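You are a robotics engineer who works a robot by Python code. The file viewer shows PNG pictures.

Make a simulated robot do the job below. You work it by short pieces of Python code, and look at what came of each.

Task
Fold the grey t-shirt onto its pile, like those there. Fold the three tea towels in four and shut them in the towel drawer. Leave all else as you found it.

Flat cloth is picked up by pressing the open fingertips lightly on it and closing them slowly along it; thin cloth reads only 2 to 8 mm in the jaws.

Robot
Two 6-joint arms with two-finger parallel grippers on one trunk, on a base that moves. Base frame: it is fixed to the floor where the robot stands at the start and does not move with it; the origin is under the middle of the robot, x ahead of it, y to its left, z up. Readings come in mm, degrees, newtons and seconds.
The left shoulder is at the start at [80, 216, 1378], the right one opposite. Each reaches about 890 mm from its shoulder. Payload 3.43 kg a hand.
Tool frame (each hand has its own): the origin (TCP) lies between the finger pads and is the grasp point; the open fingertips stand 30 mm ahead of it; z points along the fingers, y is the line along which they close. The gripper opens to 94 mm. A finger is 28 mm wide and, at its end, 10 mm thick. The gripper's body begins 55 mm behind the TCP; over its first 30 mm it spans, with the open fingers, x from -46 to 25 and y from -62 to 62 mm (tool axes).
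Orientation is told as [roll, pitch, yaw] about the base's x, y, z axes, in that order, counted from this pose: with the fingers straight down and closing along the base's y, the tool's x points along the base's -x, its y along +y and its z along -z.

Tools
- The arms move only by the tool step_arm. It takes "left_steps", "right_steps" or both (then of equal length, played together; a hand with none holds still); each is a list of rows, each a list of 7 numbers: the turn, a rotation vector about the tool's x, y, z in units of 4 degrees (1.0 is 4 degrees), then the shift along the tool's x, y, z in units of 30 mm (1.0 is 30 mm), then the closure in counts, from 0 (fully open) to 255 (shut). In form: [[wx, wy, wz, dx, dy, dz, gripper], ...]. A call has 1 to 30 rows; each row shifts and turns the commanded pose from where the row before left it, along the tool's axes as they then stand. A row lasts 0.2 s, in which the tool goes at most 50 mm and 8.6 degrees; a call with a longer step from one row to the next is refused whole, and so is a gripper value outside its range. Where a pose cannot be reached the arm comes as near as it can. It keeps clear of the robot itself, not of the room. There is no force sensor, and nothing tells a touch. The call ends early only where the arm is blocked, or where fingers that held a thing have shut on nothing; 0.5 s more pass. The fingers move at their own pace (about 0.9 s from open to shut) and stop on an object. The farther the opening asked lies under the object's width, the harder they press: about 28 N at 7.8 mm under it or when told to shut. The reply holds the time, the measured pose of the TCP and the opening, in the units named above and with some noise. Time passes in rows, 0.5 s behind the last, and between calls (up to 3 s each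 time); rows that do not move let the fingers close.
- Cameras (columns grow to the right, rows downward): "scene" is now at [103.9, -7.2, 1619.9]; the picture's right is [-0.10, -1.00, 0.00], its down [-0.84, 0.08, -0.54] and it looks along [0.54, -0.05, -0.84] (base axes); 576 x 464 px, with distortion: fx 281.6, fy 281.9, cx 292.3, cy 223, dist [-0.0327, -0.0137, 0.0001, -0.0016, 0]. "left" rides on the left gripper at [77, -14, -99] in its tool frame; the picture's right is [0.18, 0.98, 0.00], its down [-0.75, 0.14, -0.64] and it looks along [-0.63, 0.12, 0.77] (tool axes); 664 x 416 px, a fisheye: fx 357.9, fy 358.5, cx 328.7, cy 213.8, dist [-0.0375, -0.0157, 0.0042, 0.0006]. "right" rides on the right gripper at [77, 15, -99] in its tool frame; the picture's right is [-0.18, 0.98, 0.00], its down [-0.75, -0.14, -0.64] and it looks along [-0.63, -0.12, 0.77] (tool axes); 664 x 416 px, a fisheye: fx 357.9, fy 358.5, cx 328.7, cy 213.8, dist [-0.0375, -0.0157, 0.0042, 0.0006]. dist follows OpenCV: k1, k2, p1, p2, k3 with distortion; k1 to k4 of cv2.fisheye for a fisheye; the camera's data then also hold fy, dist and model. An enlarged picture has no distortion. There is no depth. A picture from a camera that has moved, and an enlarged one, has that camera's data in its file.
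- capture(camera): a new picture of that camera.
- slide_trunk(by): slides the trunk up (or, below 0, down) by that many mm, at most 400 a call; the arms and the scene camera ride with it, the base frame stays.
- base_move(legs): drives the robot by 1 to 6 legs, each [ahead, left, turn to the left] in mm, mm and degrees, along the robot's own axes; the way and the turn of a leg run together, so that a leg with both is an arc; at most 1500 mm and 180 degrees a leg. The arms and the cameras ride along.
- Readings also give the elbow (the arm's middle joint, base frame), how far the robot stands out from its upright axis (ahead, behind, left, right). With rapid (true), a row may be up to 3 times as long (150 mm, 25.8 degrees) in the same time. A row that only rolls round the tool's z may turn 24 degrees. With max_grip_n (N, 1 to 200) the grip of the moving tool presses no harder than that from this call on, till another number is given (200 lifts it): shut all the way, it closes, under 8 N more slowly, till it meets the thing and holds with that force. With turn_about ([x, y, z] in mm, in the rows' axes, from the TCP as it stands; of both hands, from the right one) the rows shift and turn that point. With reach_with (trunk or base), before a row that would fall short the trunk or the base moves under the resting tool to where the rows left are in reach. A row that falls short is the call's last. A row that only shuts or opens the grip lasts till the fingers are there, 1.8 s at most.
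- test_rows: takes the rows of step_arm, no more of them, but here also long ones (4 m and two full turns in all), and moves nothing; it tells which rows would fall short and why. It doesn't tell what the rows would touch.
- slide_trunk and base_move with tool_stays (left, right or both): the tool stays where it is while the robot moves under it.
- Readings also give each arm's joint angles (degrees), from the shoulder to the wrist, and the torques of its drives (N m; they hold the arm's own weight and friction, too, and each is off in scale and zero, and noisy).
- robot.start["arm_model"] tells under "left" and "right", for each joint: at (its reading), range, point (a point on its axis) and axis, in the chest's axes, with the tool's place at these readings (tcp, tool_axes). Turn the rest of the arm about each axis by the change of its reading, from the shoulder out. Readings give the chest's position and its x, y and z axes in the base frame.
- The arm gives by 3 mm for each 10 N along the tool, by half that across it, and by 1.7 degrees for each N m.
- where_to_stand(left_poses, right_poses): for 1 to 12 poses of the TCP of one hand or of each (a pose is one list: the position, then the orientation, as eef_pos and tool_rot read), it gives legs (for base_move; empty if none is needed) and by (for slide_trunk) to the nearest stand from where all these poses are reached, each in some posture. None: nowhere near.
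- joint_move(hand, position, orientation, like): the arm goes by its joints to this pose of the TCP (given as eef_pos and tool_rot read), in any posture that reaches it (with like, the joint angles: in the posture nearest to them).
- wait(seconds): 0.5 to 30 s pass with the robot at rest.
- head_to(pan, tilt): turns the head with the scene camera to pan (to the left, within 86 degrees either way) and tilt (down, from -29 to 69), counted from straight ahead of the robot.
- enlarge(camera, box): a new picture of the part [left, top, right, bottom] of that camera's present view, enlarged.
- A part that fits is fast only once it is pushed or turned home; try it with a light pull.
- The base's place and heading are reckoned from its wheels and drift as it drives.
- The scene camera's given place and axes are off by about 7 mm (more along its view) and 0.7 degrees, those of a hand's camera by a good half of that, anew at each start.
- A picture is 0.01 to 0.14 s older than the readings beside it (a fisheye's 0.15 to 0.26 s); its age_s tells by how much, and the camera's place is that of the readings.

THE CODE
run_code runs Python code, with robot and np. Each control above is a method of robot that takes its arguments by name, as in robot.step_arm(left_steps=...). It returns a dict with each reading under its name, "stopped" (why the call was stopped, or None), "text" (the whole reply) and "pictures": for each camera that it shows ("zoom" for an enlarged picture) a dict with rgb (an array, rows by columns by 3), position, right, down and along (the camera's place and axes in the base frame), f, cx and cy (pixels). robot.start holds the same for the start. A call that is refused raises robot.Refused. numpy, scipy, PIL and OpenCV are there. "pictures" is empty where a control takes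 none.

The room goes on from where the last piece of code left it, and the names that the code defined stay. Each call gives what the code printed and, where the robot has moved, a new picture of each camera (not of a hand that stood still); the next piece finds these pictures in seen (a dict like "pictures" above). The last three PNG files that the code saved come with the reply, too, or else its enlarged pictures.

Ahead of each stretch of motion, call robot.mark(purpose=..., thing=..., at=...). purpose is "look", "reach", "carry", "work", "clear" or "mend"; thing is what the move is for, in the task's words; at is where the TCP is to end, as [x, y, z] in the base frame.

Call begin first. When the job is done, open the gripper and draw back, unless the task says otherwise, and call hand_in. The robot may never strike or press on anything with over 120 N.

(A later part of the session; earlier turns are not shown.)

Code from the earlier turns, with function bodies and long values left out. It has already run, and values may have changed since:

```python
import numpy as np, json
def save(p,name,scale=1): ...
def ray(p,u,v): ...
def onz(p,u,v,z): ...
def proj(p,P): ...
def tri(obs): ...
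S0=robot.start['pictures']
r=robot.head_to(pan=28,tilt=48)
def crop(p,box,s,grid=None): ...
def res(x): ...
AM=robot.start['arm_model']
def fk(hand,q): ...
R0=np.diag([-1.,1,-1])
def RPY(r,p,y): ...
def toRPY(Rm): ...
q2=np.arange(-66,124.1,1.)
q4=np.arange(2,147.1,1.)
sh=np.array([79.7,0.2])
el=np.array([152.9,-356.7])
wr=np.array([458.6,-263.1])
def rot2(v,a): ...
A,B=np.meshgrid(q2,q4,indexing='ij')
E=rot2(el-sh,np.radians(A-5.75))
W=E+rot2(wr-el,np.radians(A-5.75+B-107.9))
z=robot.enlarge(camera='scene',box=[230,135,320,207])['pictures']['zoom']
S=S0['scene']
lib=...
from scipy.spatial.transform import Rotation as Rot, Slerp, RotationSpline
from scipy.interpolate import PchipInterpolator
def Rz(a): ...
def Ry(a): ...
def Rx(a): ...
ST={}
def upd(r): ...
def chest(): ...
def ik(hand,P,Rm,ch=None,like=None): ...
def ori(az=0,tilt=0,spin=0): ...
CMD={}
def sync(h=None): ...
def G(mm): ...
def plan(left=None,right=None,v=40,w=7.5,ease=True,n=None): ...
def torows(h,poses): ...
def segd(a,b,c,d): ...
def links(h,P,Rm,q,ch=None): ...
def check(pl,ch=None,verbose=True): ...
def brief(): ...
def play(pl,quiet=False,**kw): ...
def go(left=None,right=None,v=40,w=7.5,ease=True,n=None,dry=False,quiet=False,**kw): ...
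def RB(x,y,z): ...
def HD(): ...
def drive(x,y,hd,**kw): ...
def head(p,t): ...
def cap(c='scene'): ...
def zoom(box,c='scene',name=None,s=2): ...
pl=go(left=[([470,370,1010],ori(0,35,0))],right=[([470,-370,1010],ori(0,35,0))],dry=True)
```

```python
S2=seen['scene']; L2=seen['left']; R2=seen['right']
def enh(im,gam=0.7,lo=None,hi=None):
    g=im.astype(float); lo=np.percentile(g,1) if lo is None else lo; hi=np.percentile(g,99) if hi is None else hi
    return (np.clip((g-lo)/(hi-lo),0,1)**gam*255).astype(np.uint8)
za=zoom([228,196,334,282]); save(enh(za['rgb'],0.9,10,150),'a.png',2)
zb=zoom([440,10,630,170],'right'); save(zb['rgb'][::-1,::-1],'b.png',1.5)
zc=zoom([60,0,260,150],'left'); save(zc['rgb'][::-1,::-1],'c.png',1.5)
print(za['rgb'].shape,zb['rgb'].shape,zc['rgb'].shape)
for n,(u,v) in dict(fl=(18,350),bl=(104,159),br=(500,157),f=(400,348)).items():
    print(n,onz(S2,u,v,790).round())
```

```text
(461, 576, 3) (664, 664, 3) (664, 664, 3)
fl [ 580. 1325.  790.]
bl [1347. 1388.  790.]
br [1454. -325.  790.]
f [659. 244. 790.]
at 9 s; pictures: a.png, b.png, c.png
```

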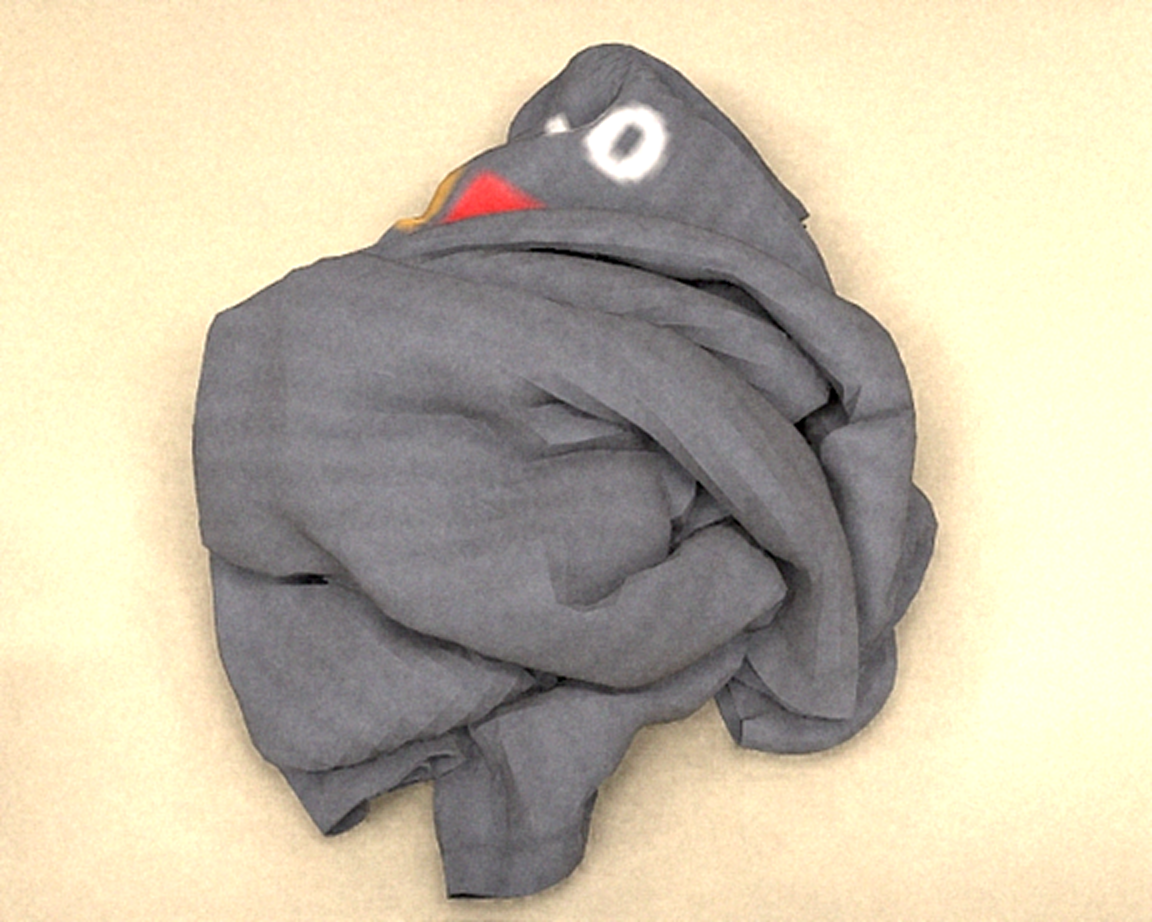

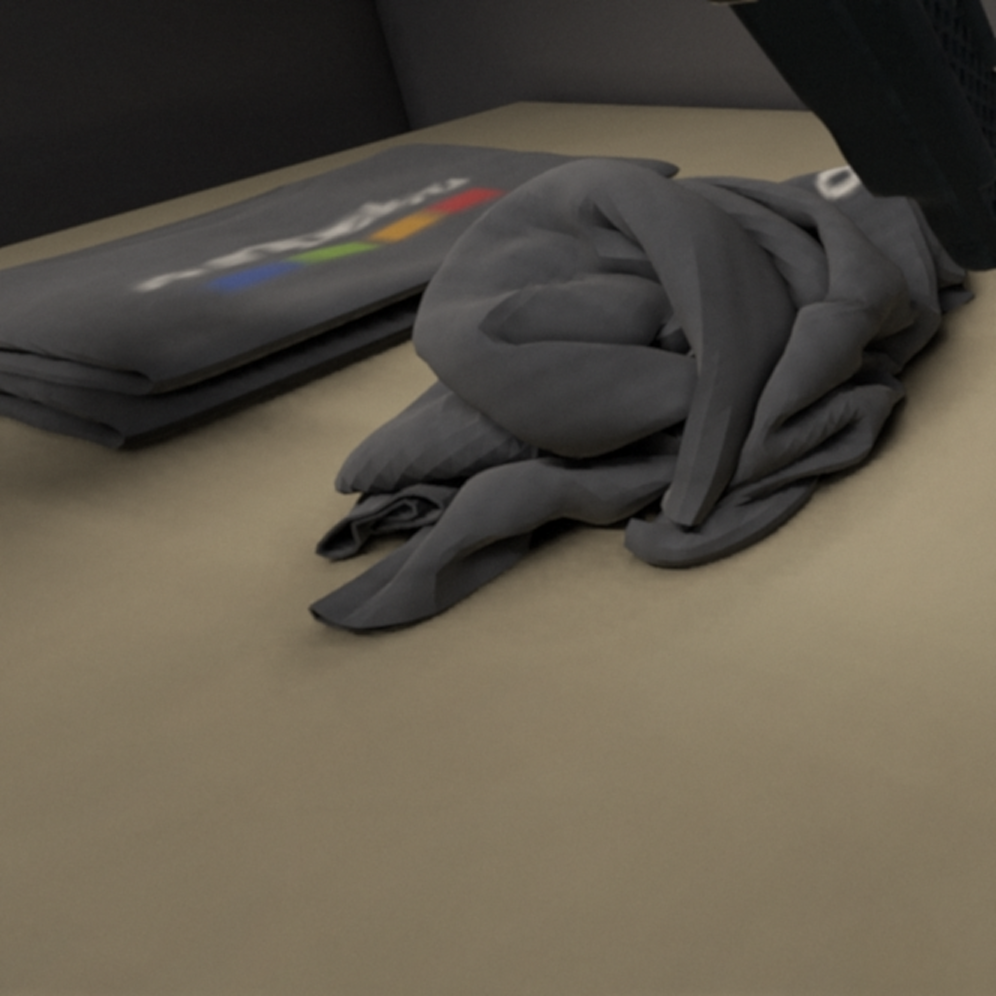

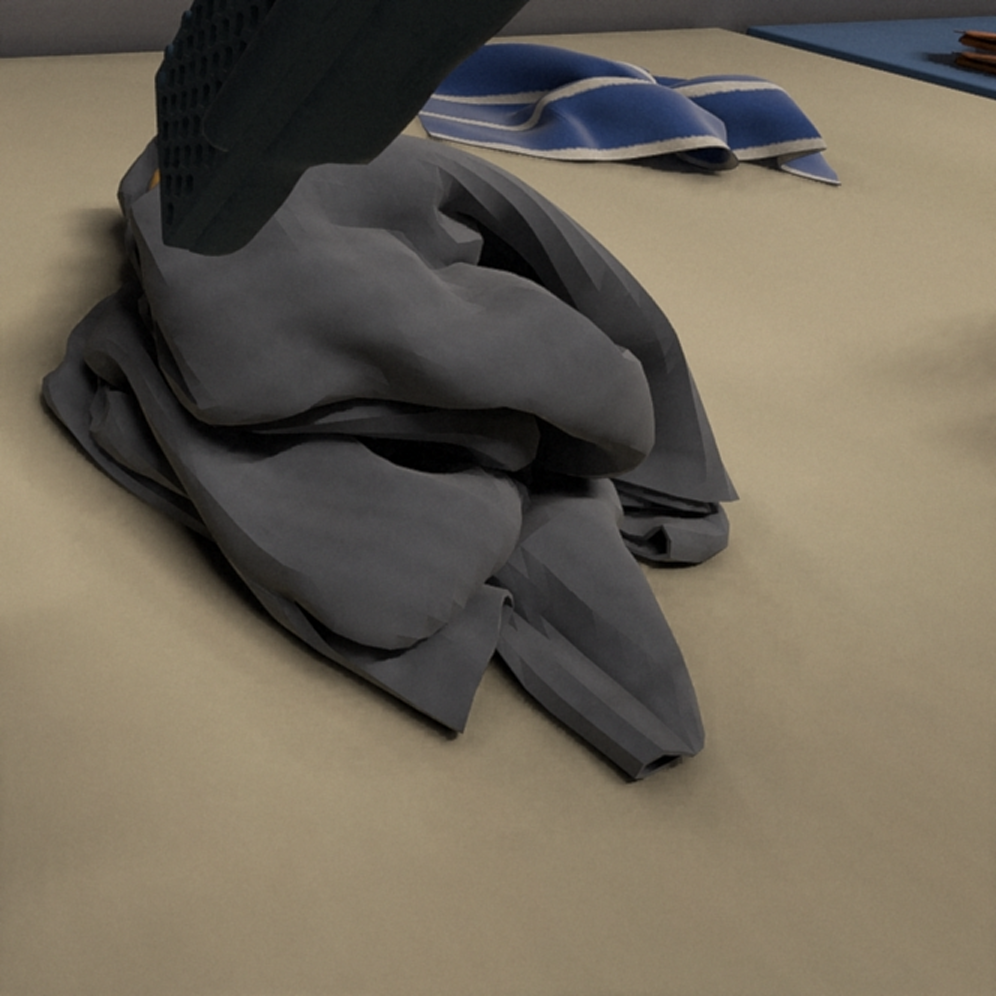

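```python
def un(u,v,s=1.5,n=664): return (n-1-(u+0.5)/s+0.5, n-1-(v+0.5)/s+0.5)
A_=tri([(za,330/2,835/2),(zb,*un(317,552)),(zc,*un(462,733))]); print('A',A_)
B_=tri([(za,448/2,896/2),(zb,*un(310,608)),(zc,*un(635,778))]); print('B',B_)
C_=tri([(za,851/2,717/2),(zb,*un(697,526)),(zc,*un(738,498))]); print('C',C_)
D_=tri([(za,743/2,722/2),(zb,*un(630,520)),(zc,*un(662,527))]); print('D',D_)
print('table bl',tri([(S2,104,159),(zb,*un(517,102))]),'br',tri([(S2,500,157),(zc,*un(719,29))]))
def zat(c,P,half,name=None,flip=False,s=1.5,p=None,lo=10,hi=150):
    p=p or cap(c); u,v=proj(p,P)[0]; H,W=p['rgb'].shape[:2]
    hh=half*0.8 if c=='scene' else half
    z=zoom([max(0,u-half),max(0,v-hh),min(W,u+half),min(H,v+hh)],c)
    im=enh(z['rgb'],0.9,lo,hi)
    if flip: im=im[::-1,::-1]
    if name: save(im,name,s)
    return z
zb2=zat('right',(B_[0]+C_[0])/2+[15,0,5],45,'b.png',True)
zc2=zat('left',(B_[0]+C_[0])/2+[15,0,15],50,'c.png',True)
```

```text
A (array([850.81008699, 656.3031836 , 804.15857097]), [4.226007628353577, 4.649517123599988, 6.683377068363347])
B (array([833.79913743, 621.00796828, 805.00189353]), [3.325059502638709, 5.534929317775869, 7.2562627043111])
C (array([890.68084165, 504.63680824, 817.34674843]), [5.690137379731704, 5.269996784029114, 6.47631798418533])
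D (array([889.18548939, 537.44437628, 812.90093822]), [4.61097688008862, 4.5397406755826575, 6.249040166890214])
table bl (array([1335.59375746, 1380.91160945,  795.99070417]), [3.926208609523948, 3.9262086095238775]) br (array([1446.08560395, -322.69780408,  792.01616845]), [4.2807307649626, 4.280730764962579])
at 9 s; pictures: b.png, c.png
```

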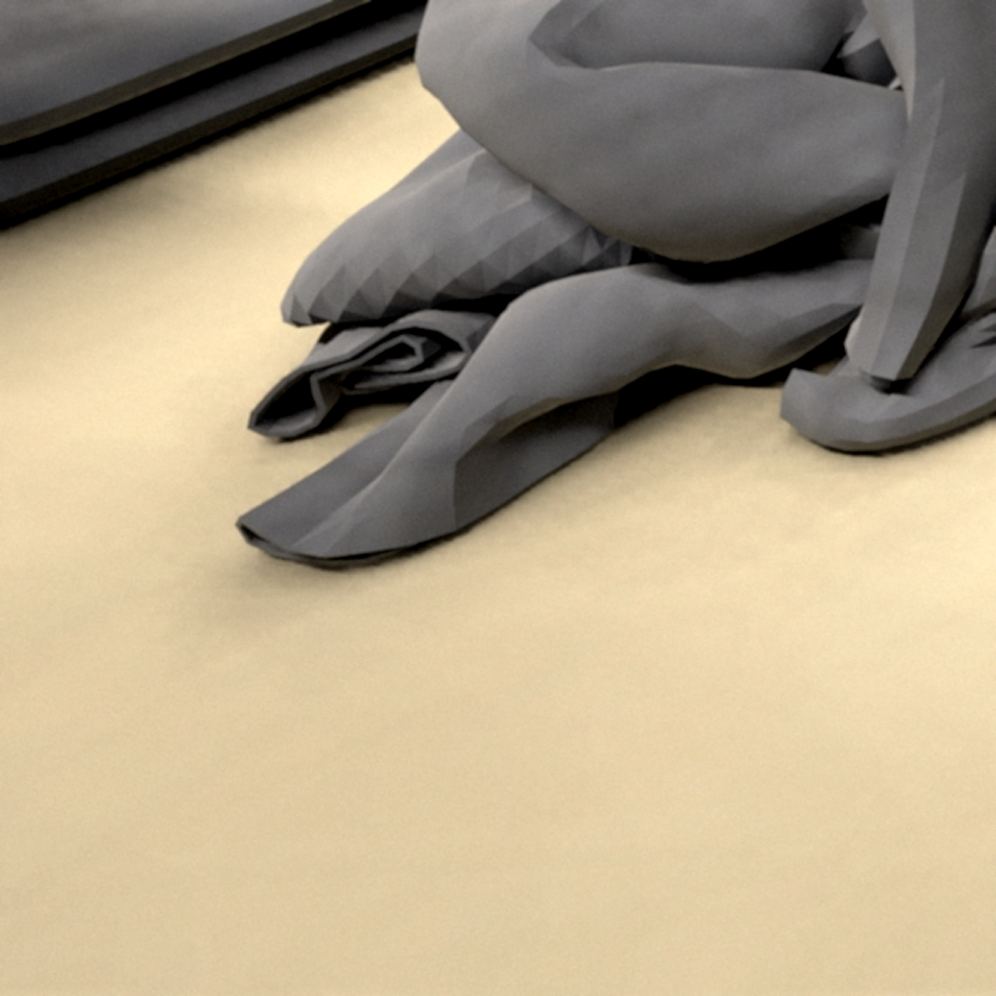

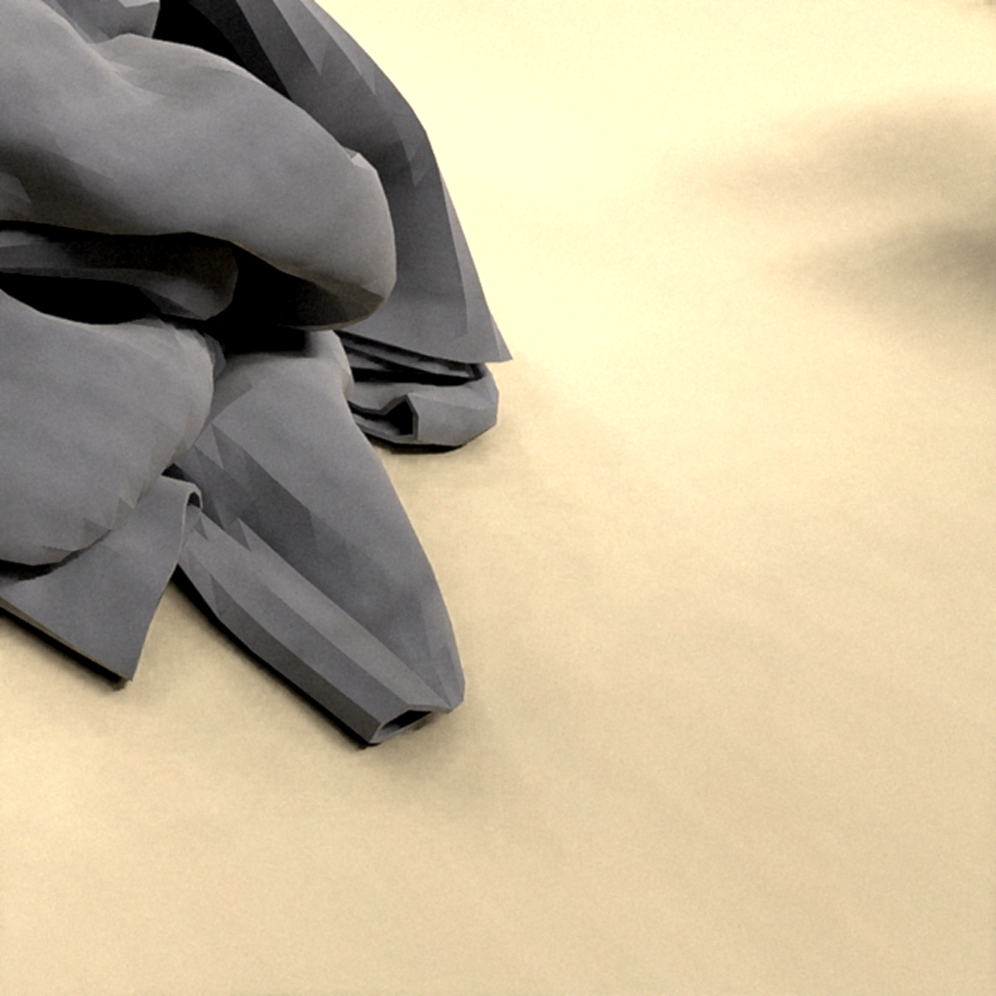

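```python
robot.mark(purpose='reach',thing='grey t-shirt hem corner',at=[852,604,825])
go(left=[([835,680,935],ori(0,12,-5),G(70)),([850,604,868],ori(0,0,0),G(64))])
```

```text
left rows 9 margin 8.0 at 5 [ -16    1    0  116   -3 -107    8] jump 10
arm-arm clearance 252 at 8
left [850.9, 605.0, 867.8] [-0.1, 0.3, -0.1] open 65.0 err [ 0.9  1.  -0.2] tq [1.21, 11.18, 0.04, 8.37, 0.16, -0.14, 0.04]
right [840.6, 252.3, 1020.4] [-4.0, -37.8, 29.2] open 94.1 err [0.8 1.8 0.1] tq [0.92, 4.21, -0.4, 4.48, 0.29, 0.46, 0.0]
t 10.9 base [396.3, 529.1, 2.9] chest z 1378.0 stopped None
at 11 s; pictures: scene, left
```

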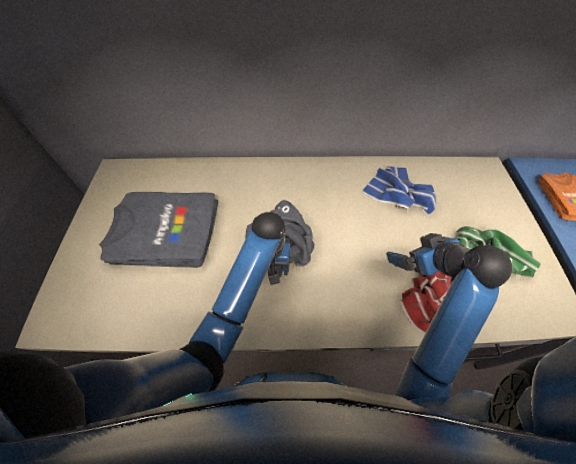

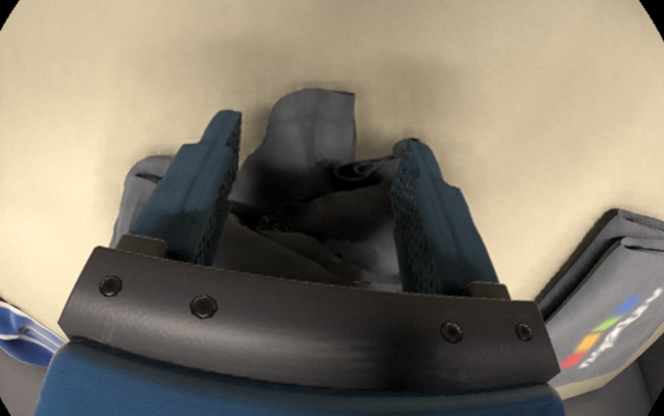

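```python
L3=seen['left']; S3=seen['scene']
print('B',tri([(L3,354.5,94),(zb,*un(310,608)),(zc,*un(635,778))]), tri([(L3,354.5,94),(za,224,448)]))
for uv in [(354.5,94),(300,89),(272,105),(355,150),(262,140)]:
    print(uv,onz(L3,*uv,803).round())
zp=zoom([90,175,230,287]); save(zp,'a.png',2)
zr=zoom([380,225,470,297]); save(enh(zr['rgb'],0.7),'b.png',2)
T=lambda h,x,y,z: np.array(ST[h+'_eef_pos'])+RPY(*ST[h+'_tool_rot'])@np.array([x,y,z])
print([ (proj(zr,T('right',x,y,30))[0]*2).round() for y in(47,-47) for x in (-8,8)])
print([ (proj(L3,T('left',x,y,30))[0]).round() for y in(32.5,-32.5) for x in (-8,8)])
```

```text
B (array([832.71949423, 615.5615121 , 804.05218847]), [2.191812053525014, 6.798261544555013, 5.5172013053894675]) (array([843.74822378, 622.28515593, 777.35550251]), [5.42564452405481, 5.425644524054934])
(354.5, 94) [832. 614. 803.]
(300, 89) [834. 588. 803.]
(272, 105) [845. 575. 803.]
(355, 150) [863. 621. 803.]
(262, 140) [865. 572. 803.]
[array([144., 355.]), array([168., 427.]), array([531., 181.]), array([553., 252.])]
[array([397., 187.]), array([408., 158.]), array([252., 165.]), array([254., 132.])]
at 11 s; pictures: a.png, b.png
```

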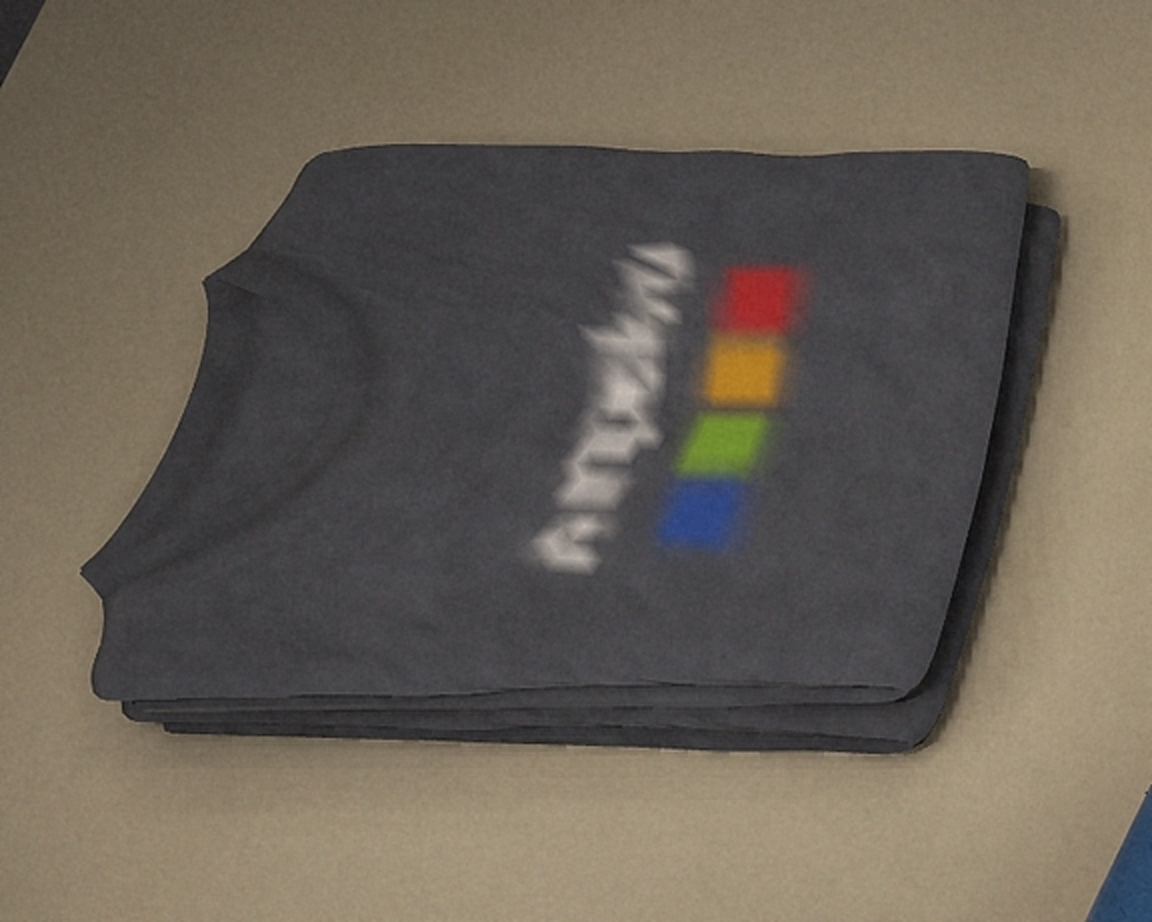

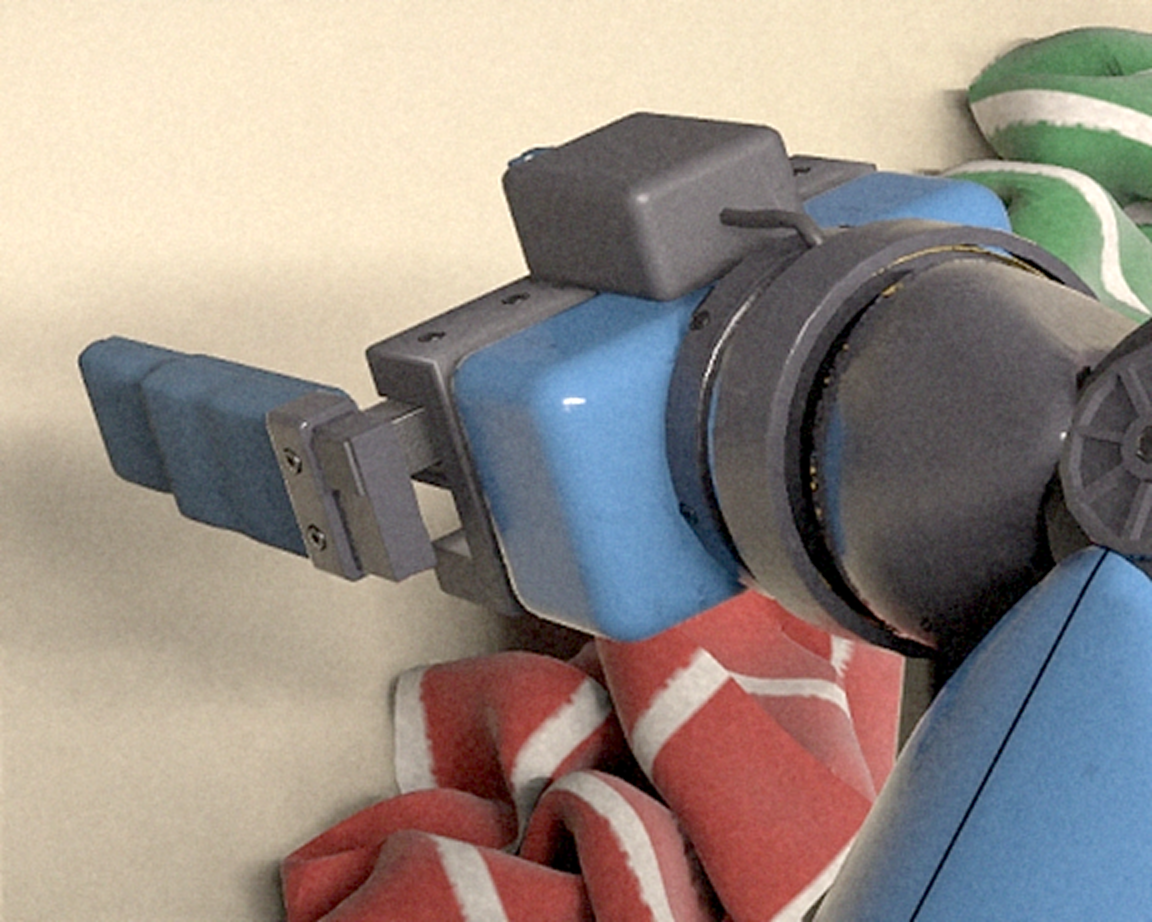

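```python
robot.mark(purpose='reach',thing='grey t-shirt hem corner',at=[851,597,820])
go(left=[([851,597,827],None,G(62))],v=20,quiet=True); t0=np.array(ST['left_joint torques']); print(ST['left_eef_pos'],t0)
for zt in (823,819,815):
    go(left=[([851,597,zt],)],quiet=True); t=np.array(ST['left_joint torques']); print(zt,ST['left_eef_pos'],t)
    if t0[1]-t[1]>2.5: break
```

```text
[851.8, 598.8, 831.4] [-0.1   7.5  -0.03  4.95  0.7   0.04  0.08]
823 [852.1, 598.3, 830.8] [ 0.16  5.02 -0.05  2.22  0.98  0.54 -0.01]
819 [852.1, 598.3, 830.7] [ 0.45  2.24  0.19 -0.55  1.11  0.87 -0.03]
at 13 s; pictures: scene, left
```

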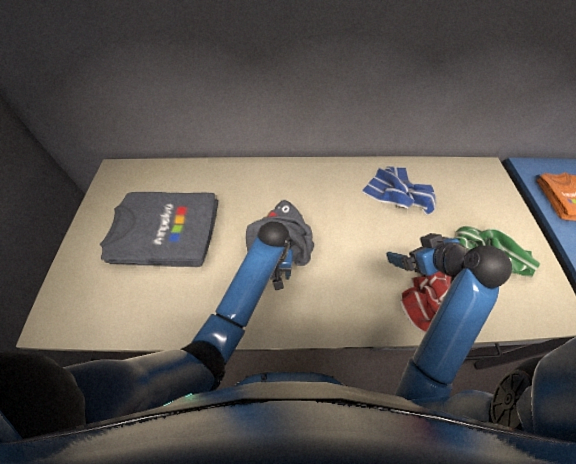

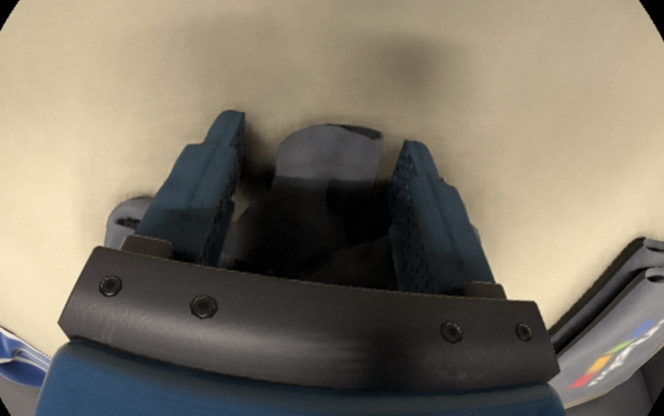

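```python
ZT=800.5
robot.mark(purpose='reach',thing='grey t-shirt hem corner',at=[851,597,830])
def pinch(hands,z=None,n=7,quiet=True,**kw):
    pl={}
    for h in hands:
        p,Rm,g=CMD[h]; p=p.copy()
        if z is not None: p[2]=z
        pl[h]=[(p,Rm,g+(255-g)*min(1,i/n)) for i in range(0 if z is not None else 1,n+2)]
    r=play(pl,quiet=quiet,**kw); print('pinch',[(h,ST[h+'_opening'],ST[h+'_eef_pos']) for h in hands]); return r
pinch(['left'],z=830)
robot.mark(purpose='work',thing='grey t-shirt: draw the hem out',at=[770,830,950])
go(left=[([835,620,880],),([770,830,950],ori(0,25,10))],v=30)
```

```text
pinch [('left', 7.8, [852.1, 598.5, 832.0])]
left rows 11 margin 7.0 at 2 [ -21    5    0  106   -1 -108   19] jump 7
arm-arm clearance 250 at 0
left [770.8, 831.8, 948.9] [-4.8, -24.6, 11.0] open 5.6 err [ 0.8  1.8 -1.1] tq [0.52, 3.21, 0.12, 8.45, 0.09, 0.34, 0.18]
right [840.7, 252.1, 1020.3] [-3.9, -37.8, 29.2] open 94.1 err [0.9 1.6 0. ] tq [1.04, 4.16, -0.65, 3.91, 0.23, 0.43, 0.01]
t 23.9 base [396.3, 529.1, 2.9] chest z 1378.0 stopped None
at 24 s; pictures: scene, left
```

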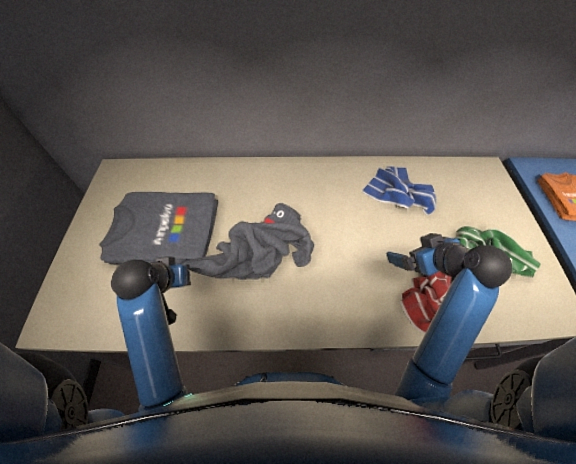

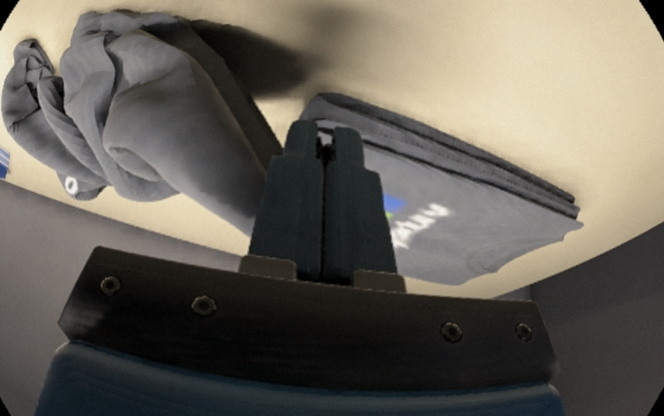

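```python
za=zoom([180,185,330,305]); save(enh(za['rgb'],0.9,10,150),'a.png',2)
zb=zat('right',[930,620,850],95,'b.png',True)
zc=zoom([0,0,290,260],'left'); save(enh(zc['rgb'],0.9,10,150)[::-1,::-1],'c.png',1.5)
```

```text
at 24 s; pictures: a.png, b.png, c.png
```

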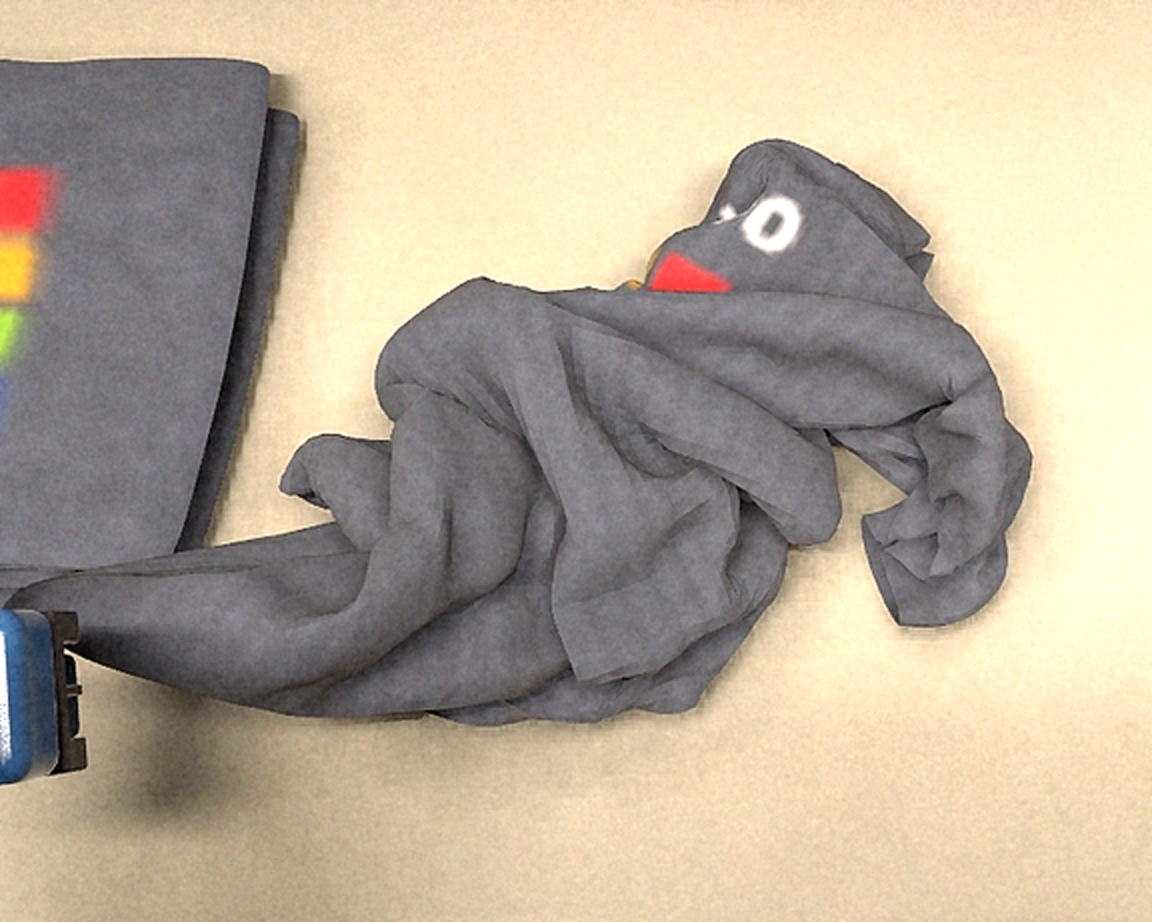

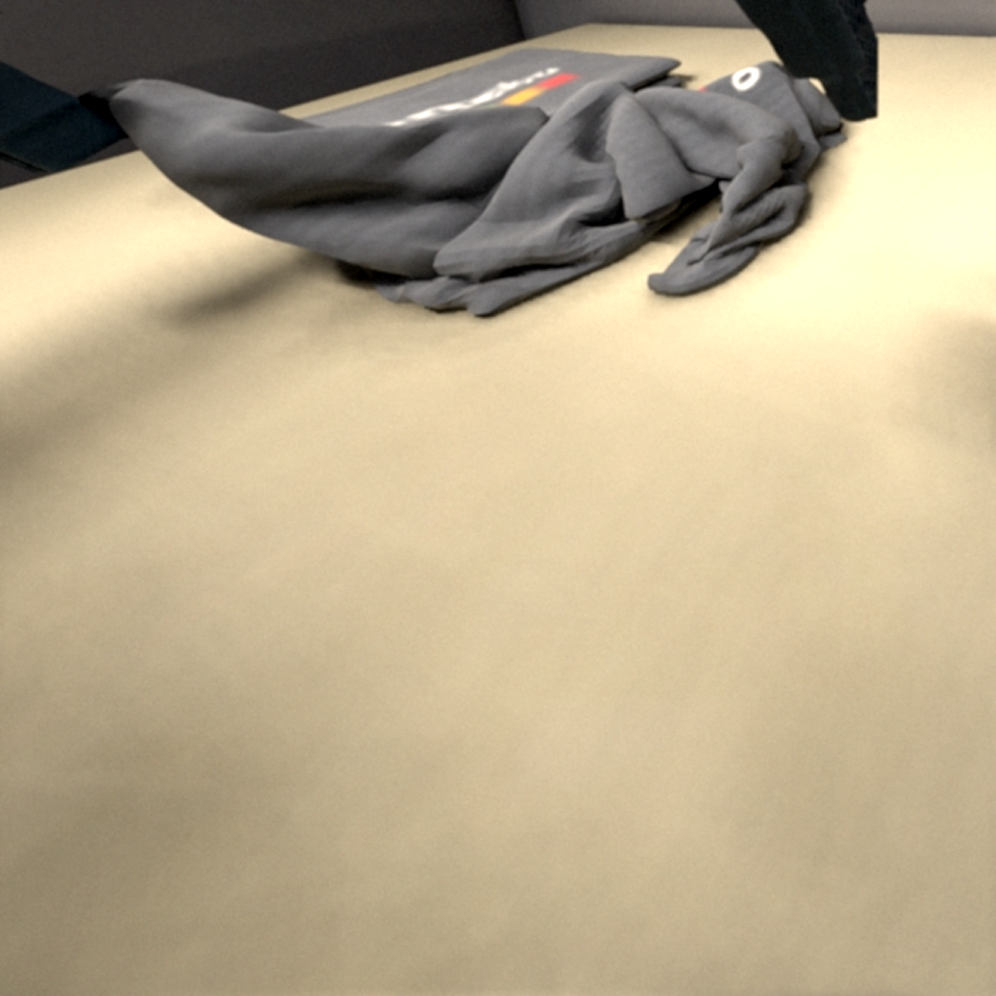

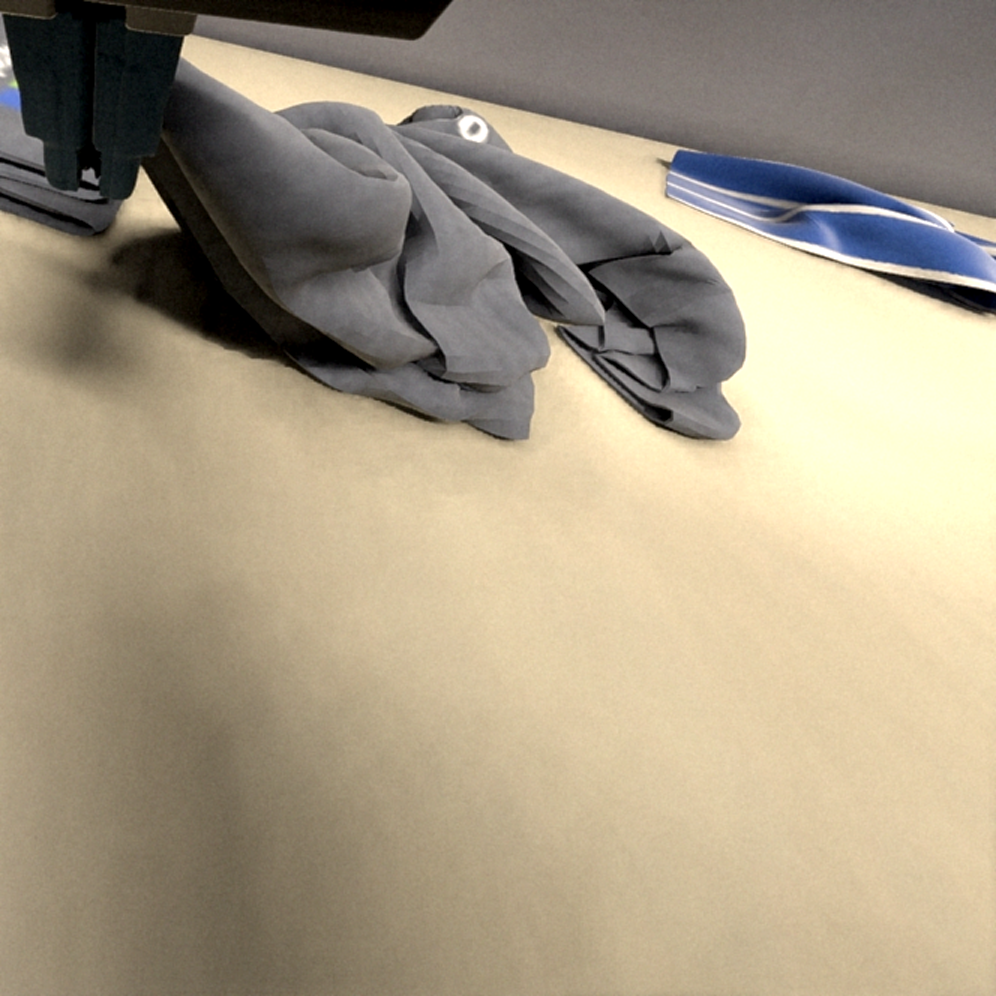

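```python
za2=zoom([240,215,318,285]); save(enh(za2['rgb'],1.0,20,110),'a.png',2)
zb2=zat('right',[910,600,840],42,'b.png',True,lo=10,hi=120)
zc2=zoom([40,0,170,130],'left'); save(enh(zc2['rgb'],0.9,10,130)[::-1,::-1],'c.png',1.5)
```

```text
at 24 s; pictures: a.png, b.png, c.png
```

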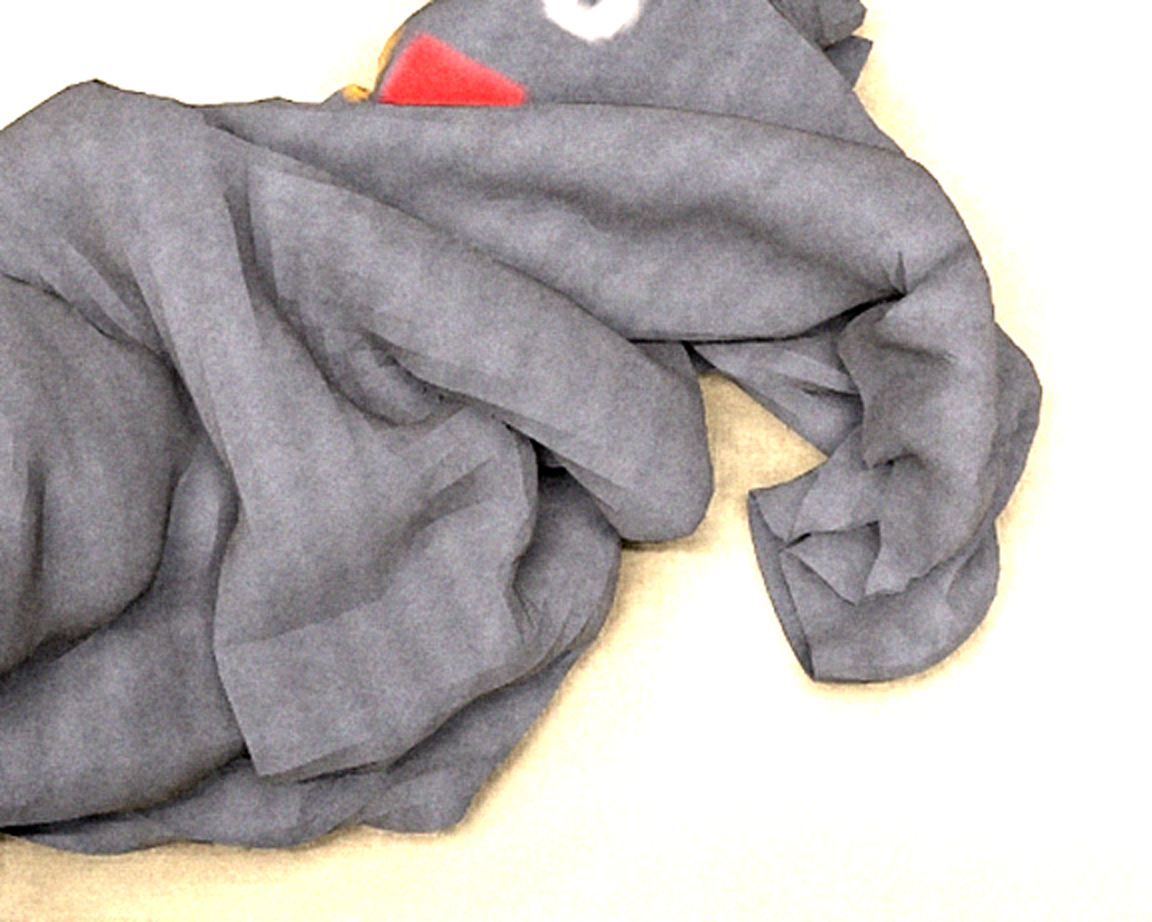

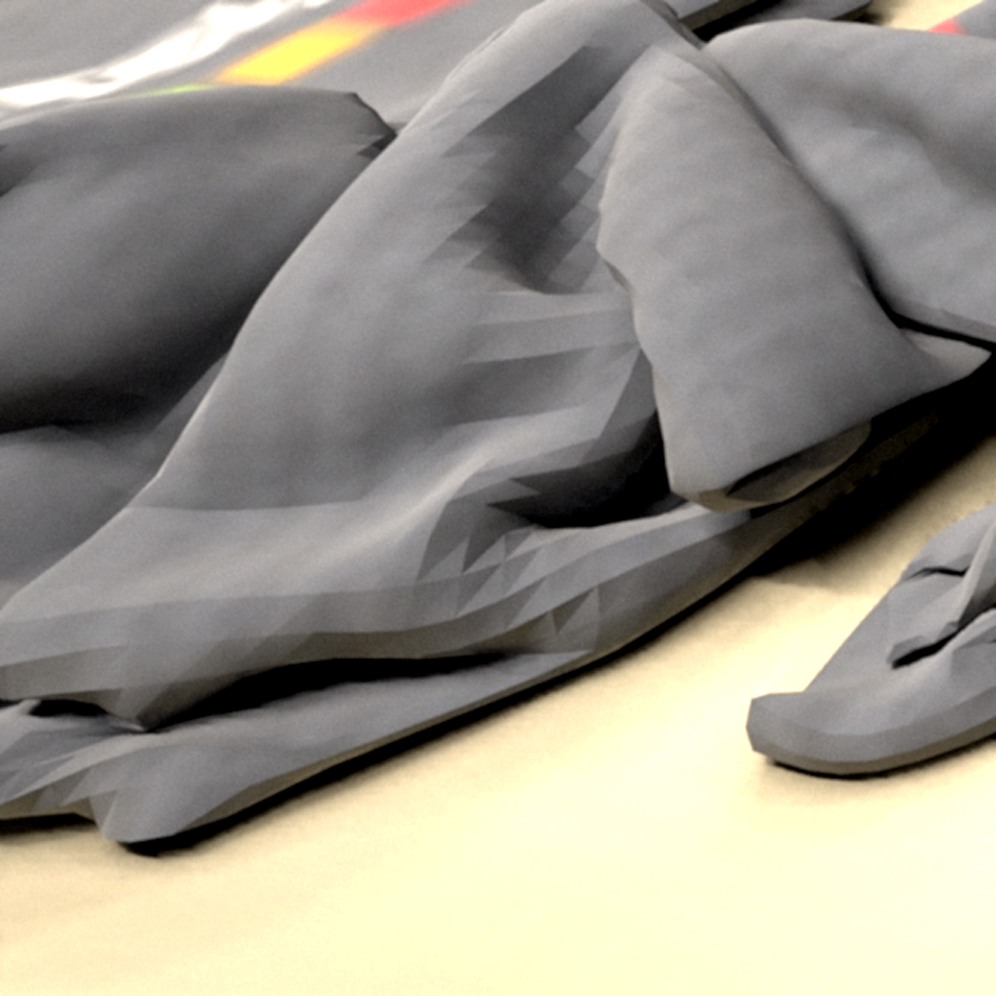

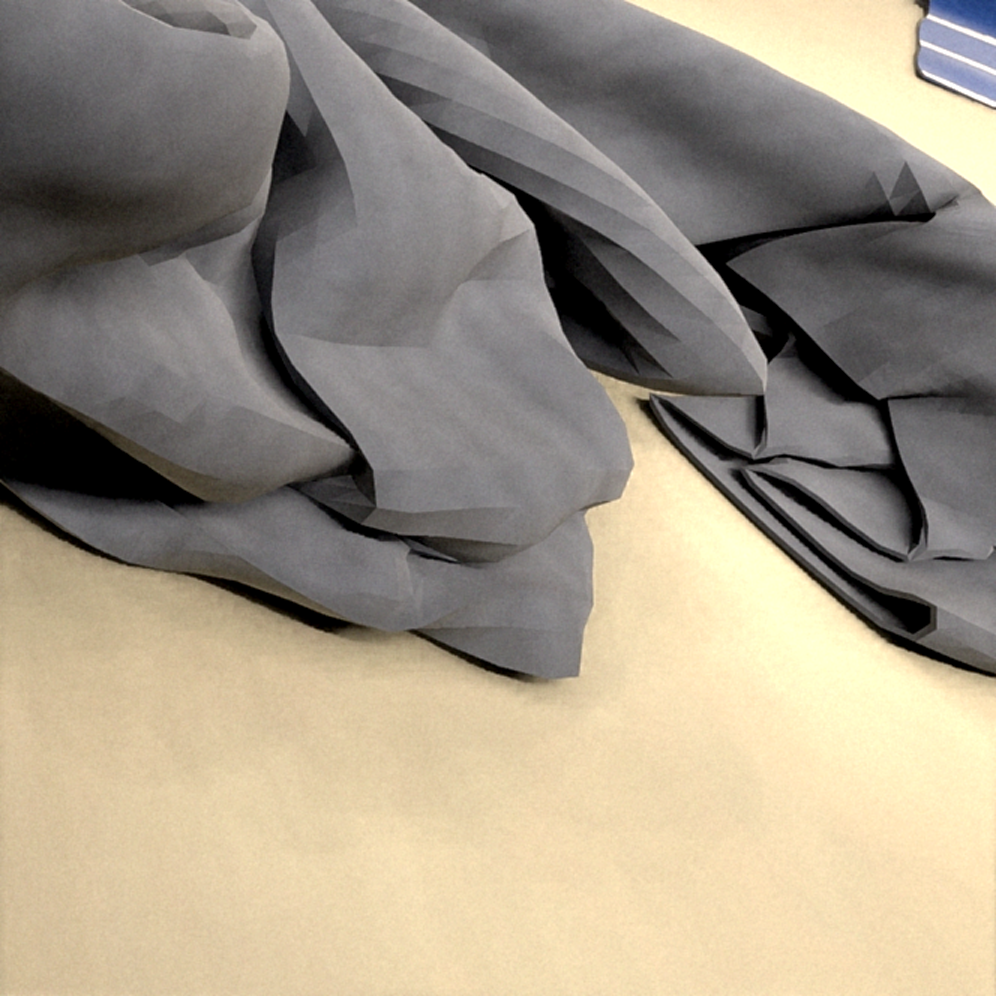

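```python
robot.mark(purpose='work',thing='grey t-shirt: lift to let it hang out',at=[930,680,1450])
go(left=[([850,760,1130],ori(-5,52,-5)),([930,680,1450],ori(-20,80,-20))],v=42)
```

```text
left rows 15 margin -4.0 at 7 [   1   10    0  151   11 -102   -4] jump 6
arm-arm clearance 318 at 0
left rows 15 margin -4.0 at 7 [   1   10    0  151   11 -102   -4] jump 6
arm-arm clearance 318 at 0
Traceback (most recent call last):
  File "code18", line 3, in <module>
    go(left=[([850,760,1130],ori(-5,52,-5)),([930,680,1450],ori(-20,80,-20))],v=42)
    ~~^^^^^^^^^^^^^^^^^^^^^^^^^^^^^^^^^^^^^^^^^^^^^^^^^^^^^^^^^^^^^^^^^^^^^^^^^^^^^
RuntimeError: unreachable
at 24 s; pictures: none, as the robot has not moved
```

```python
robot.mark(purpose='work',thing='grey t-shirt: lift to let it hang out',at=[970,680,1450])
go(left=[([890,760,1130],ori(-5,52,-5)),([970,680,1450],ori(-20,80,-20))],v=42)
```

```text
left rows 15 margin 3.9 at 7 [  1  13   0 143  11 -98  -4] jump 6
arm-arm clearance 319 at 0
left [972.3, 682.9, 1449.3] [-0.6, -79.6, -19.2] open 5.0 err [ 2.3  2.9 -0.7] tq [0.56, 16.69, 0.02, 3.32, 0.0, 1.41, 0.08]
right [840.8, 252.3, 1020.2] [-4.0, -37.7, 29.2] open 94.1 err [ 1.   1.8 -0.1] tq [1.19, 4.41, -0.71, 3.94, 0.28, 0.41, 0.04]
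t 27.6 base [396.3, 529.1, 2.9] chest z 1378.0 stopped None
at 28 s; pictures: scene, left
```

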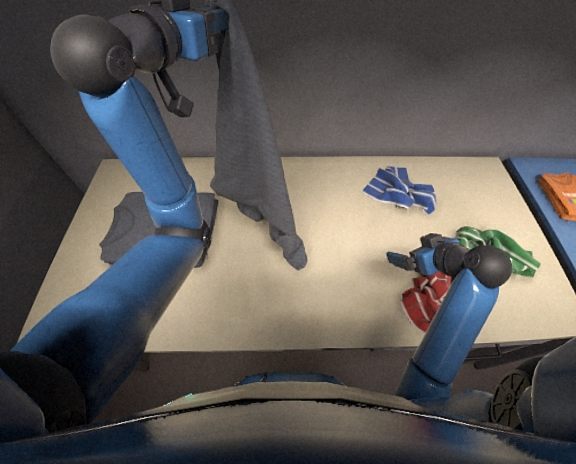

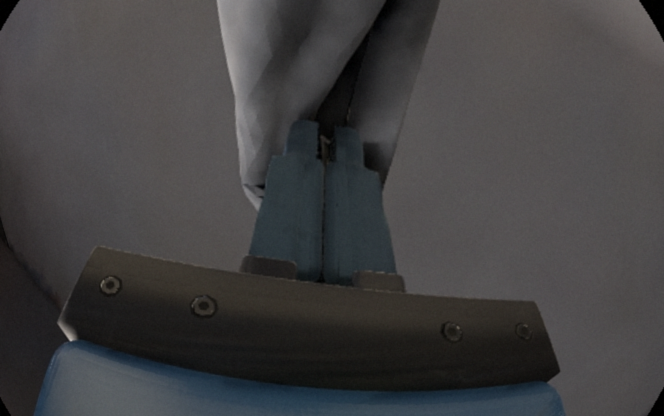

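```python
Sx=cap('scene'); Rx_=cap('right')
za=zoom([150,90,370,280]); save(enh(za['rgb'],0.8,10,130),'a.png',2)
save(enh(Rx_['rgb'],0.7)[::-1,::-1],'b.png',1.5)
zb=zoom([470,20,664,330],'right'); save(enh(zb['rgb'],0.8,5,130)[::-1,::-1],'c.png',1.5)
```

```text
at 30 s; pictures: a.png, b.png, c.png
```

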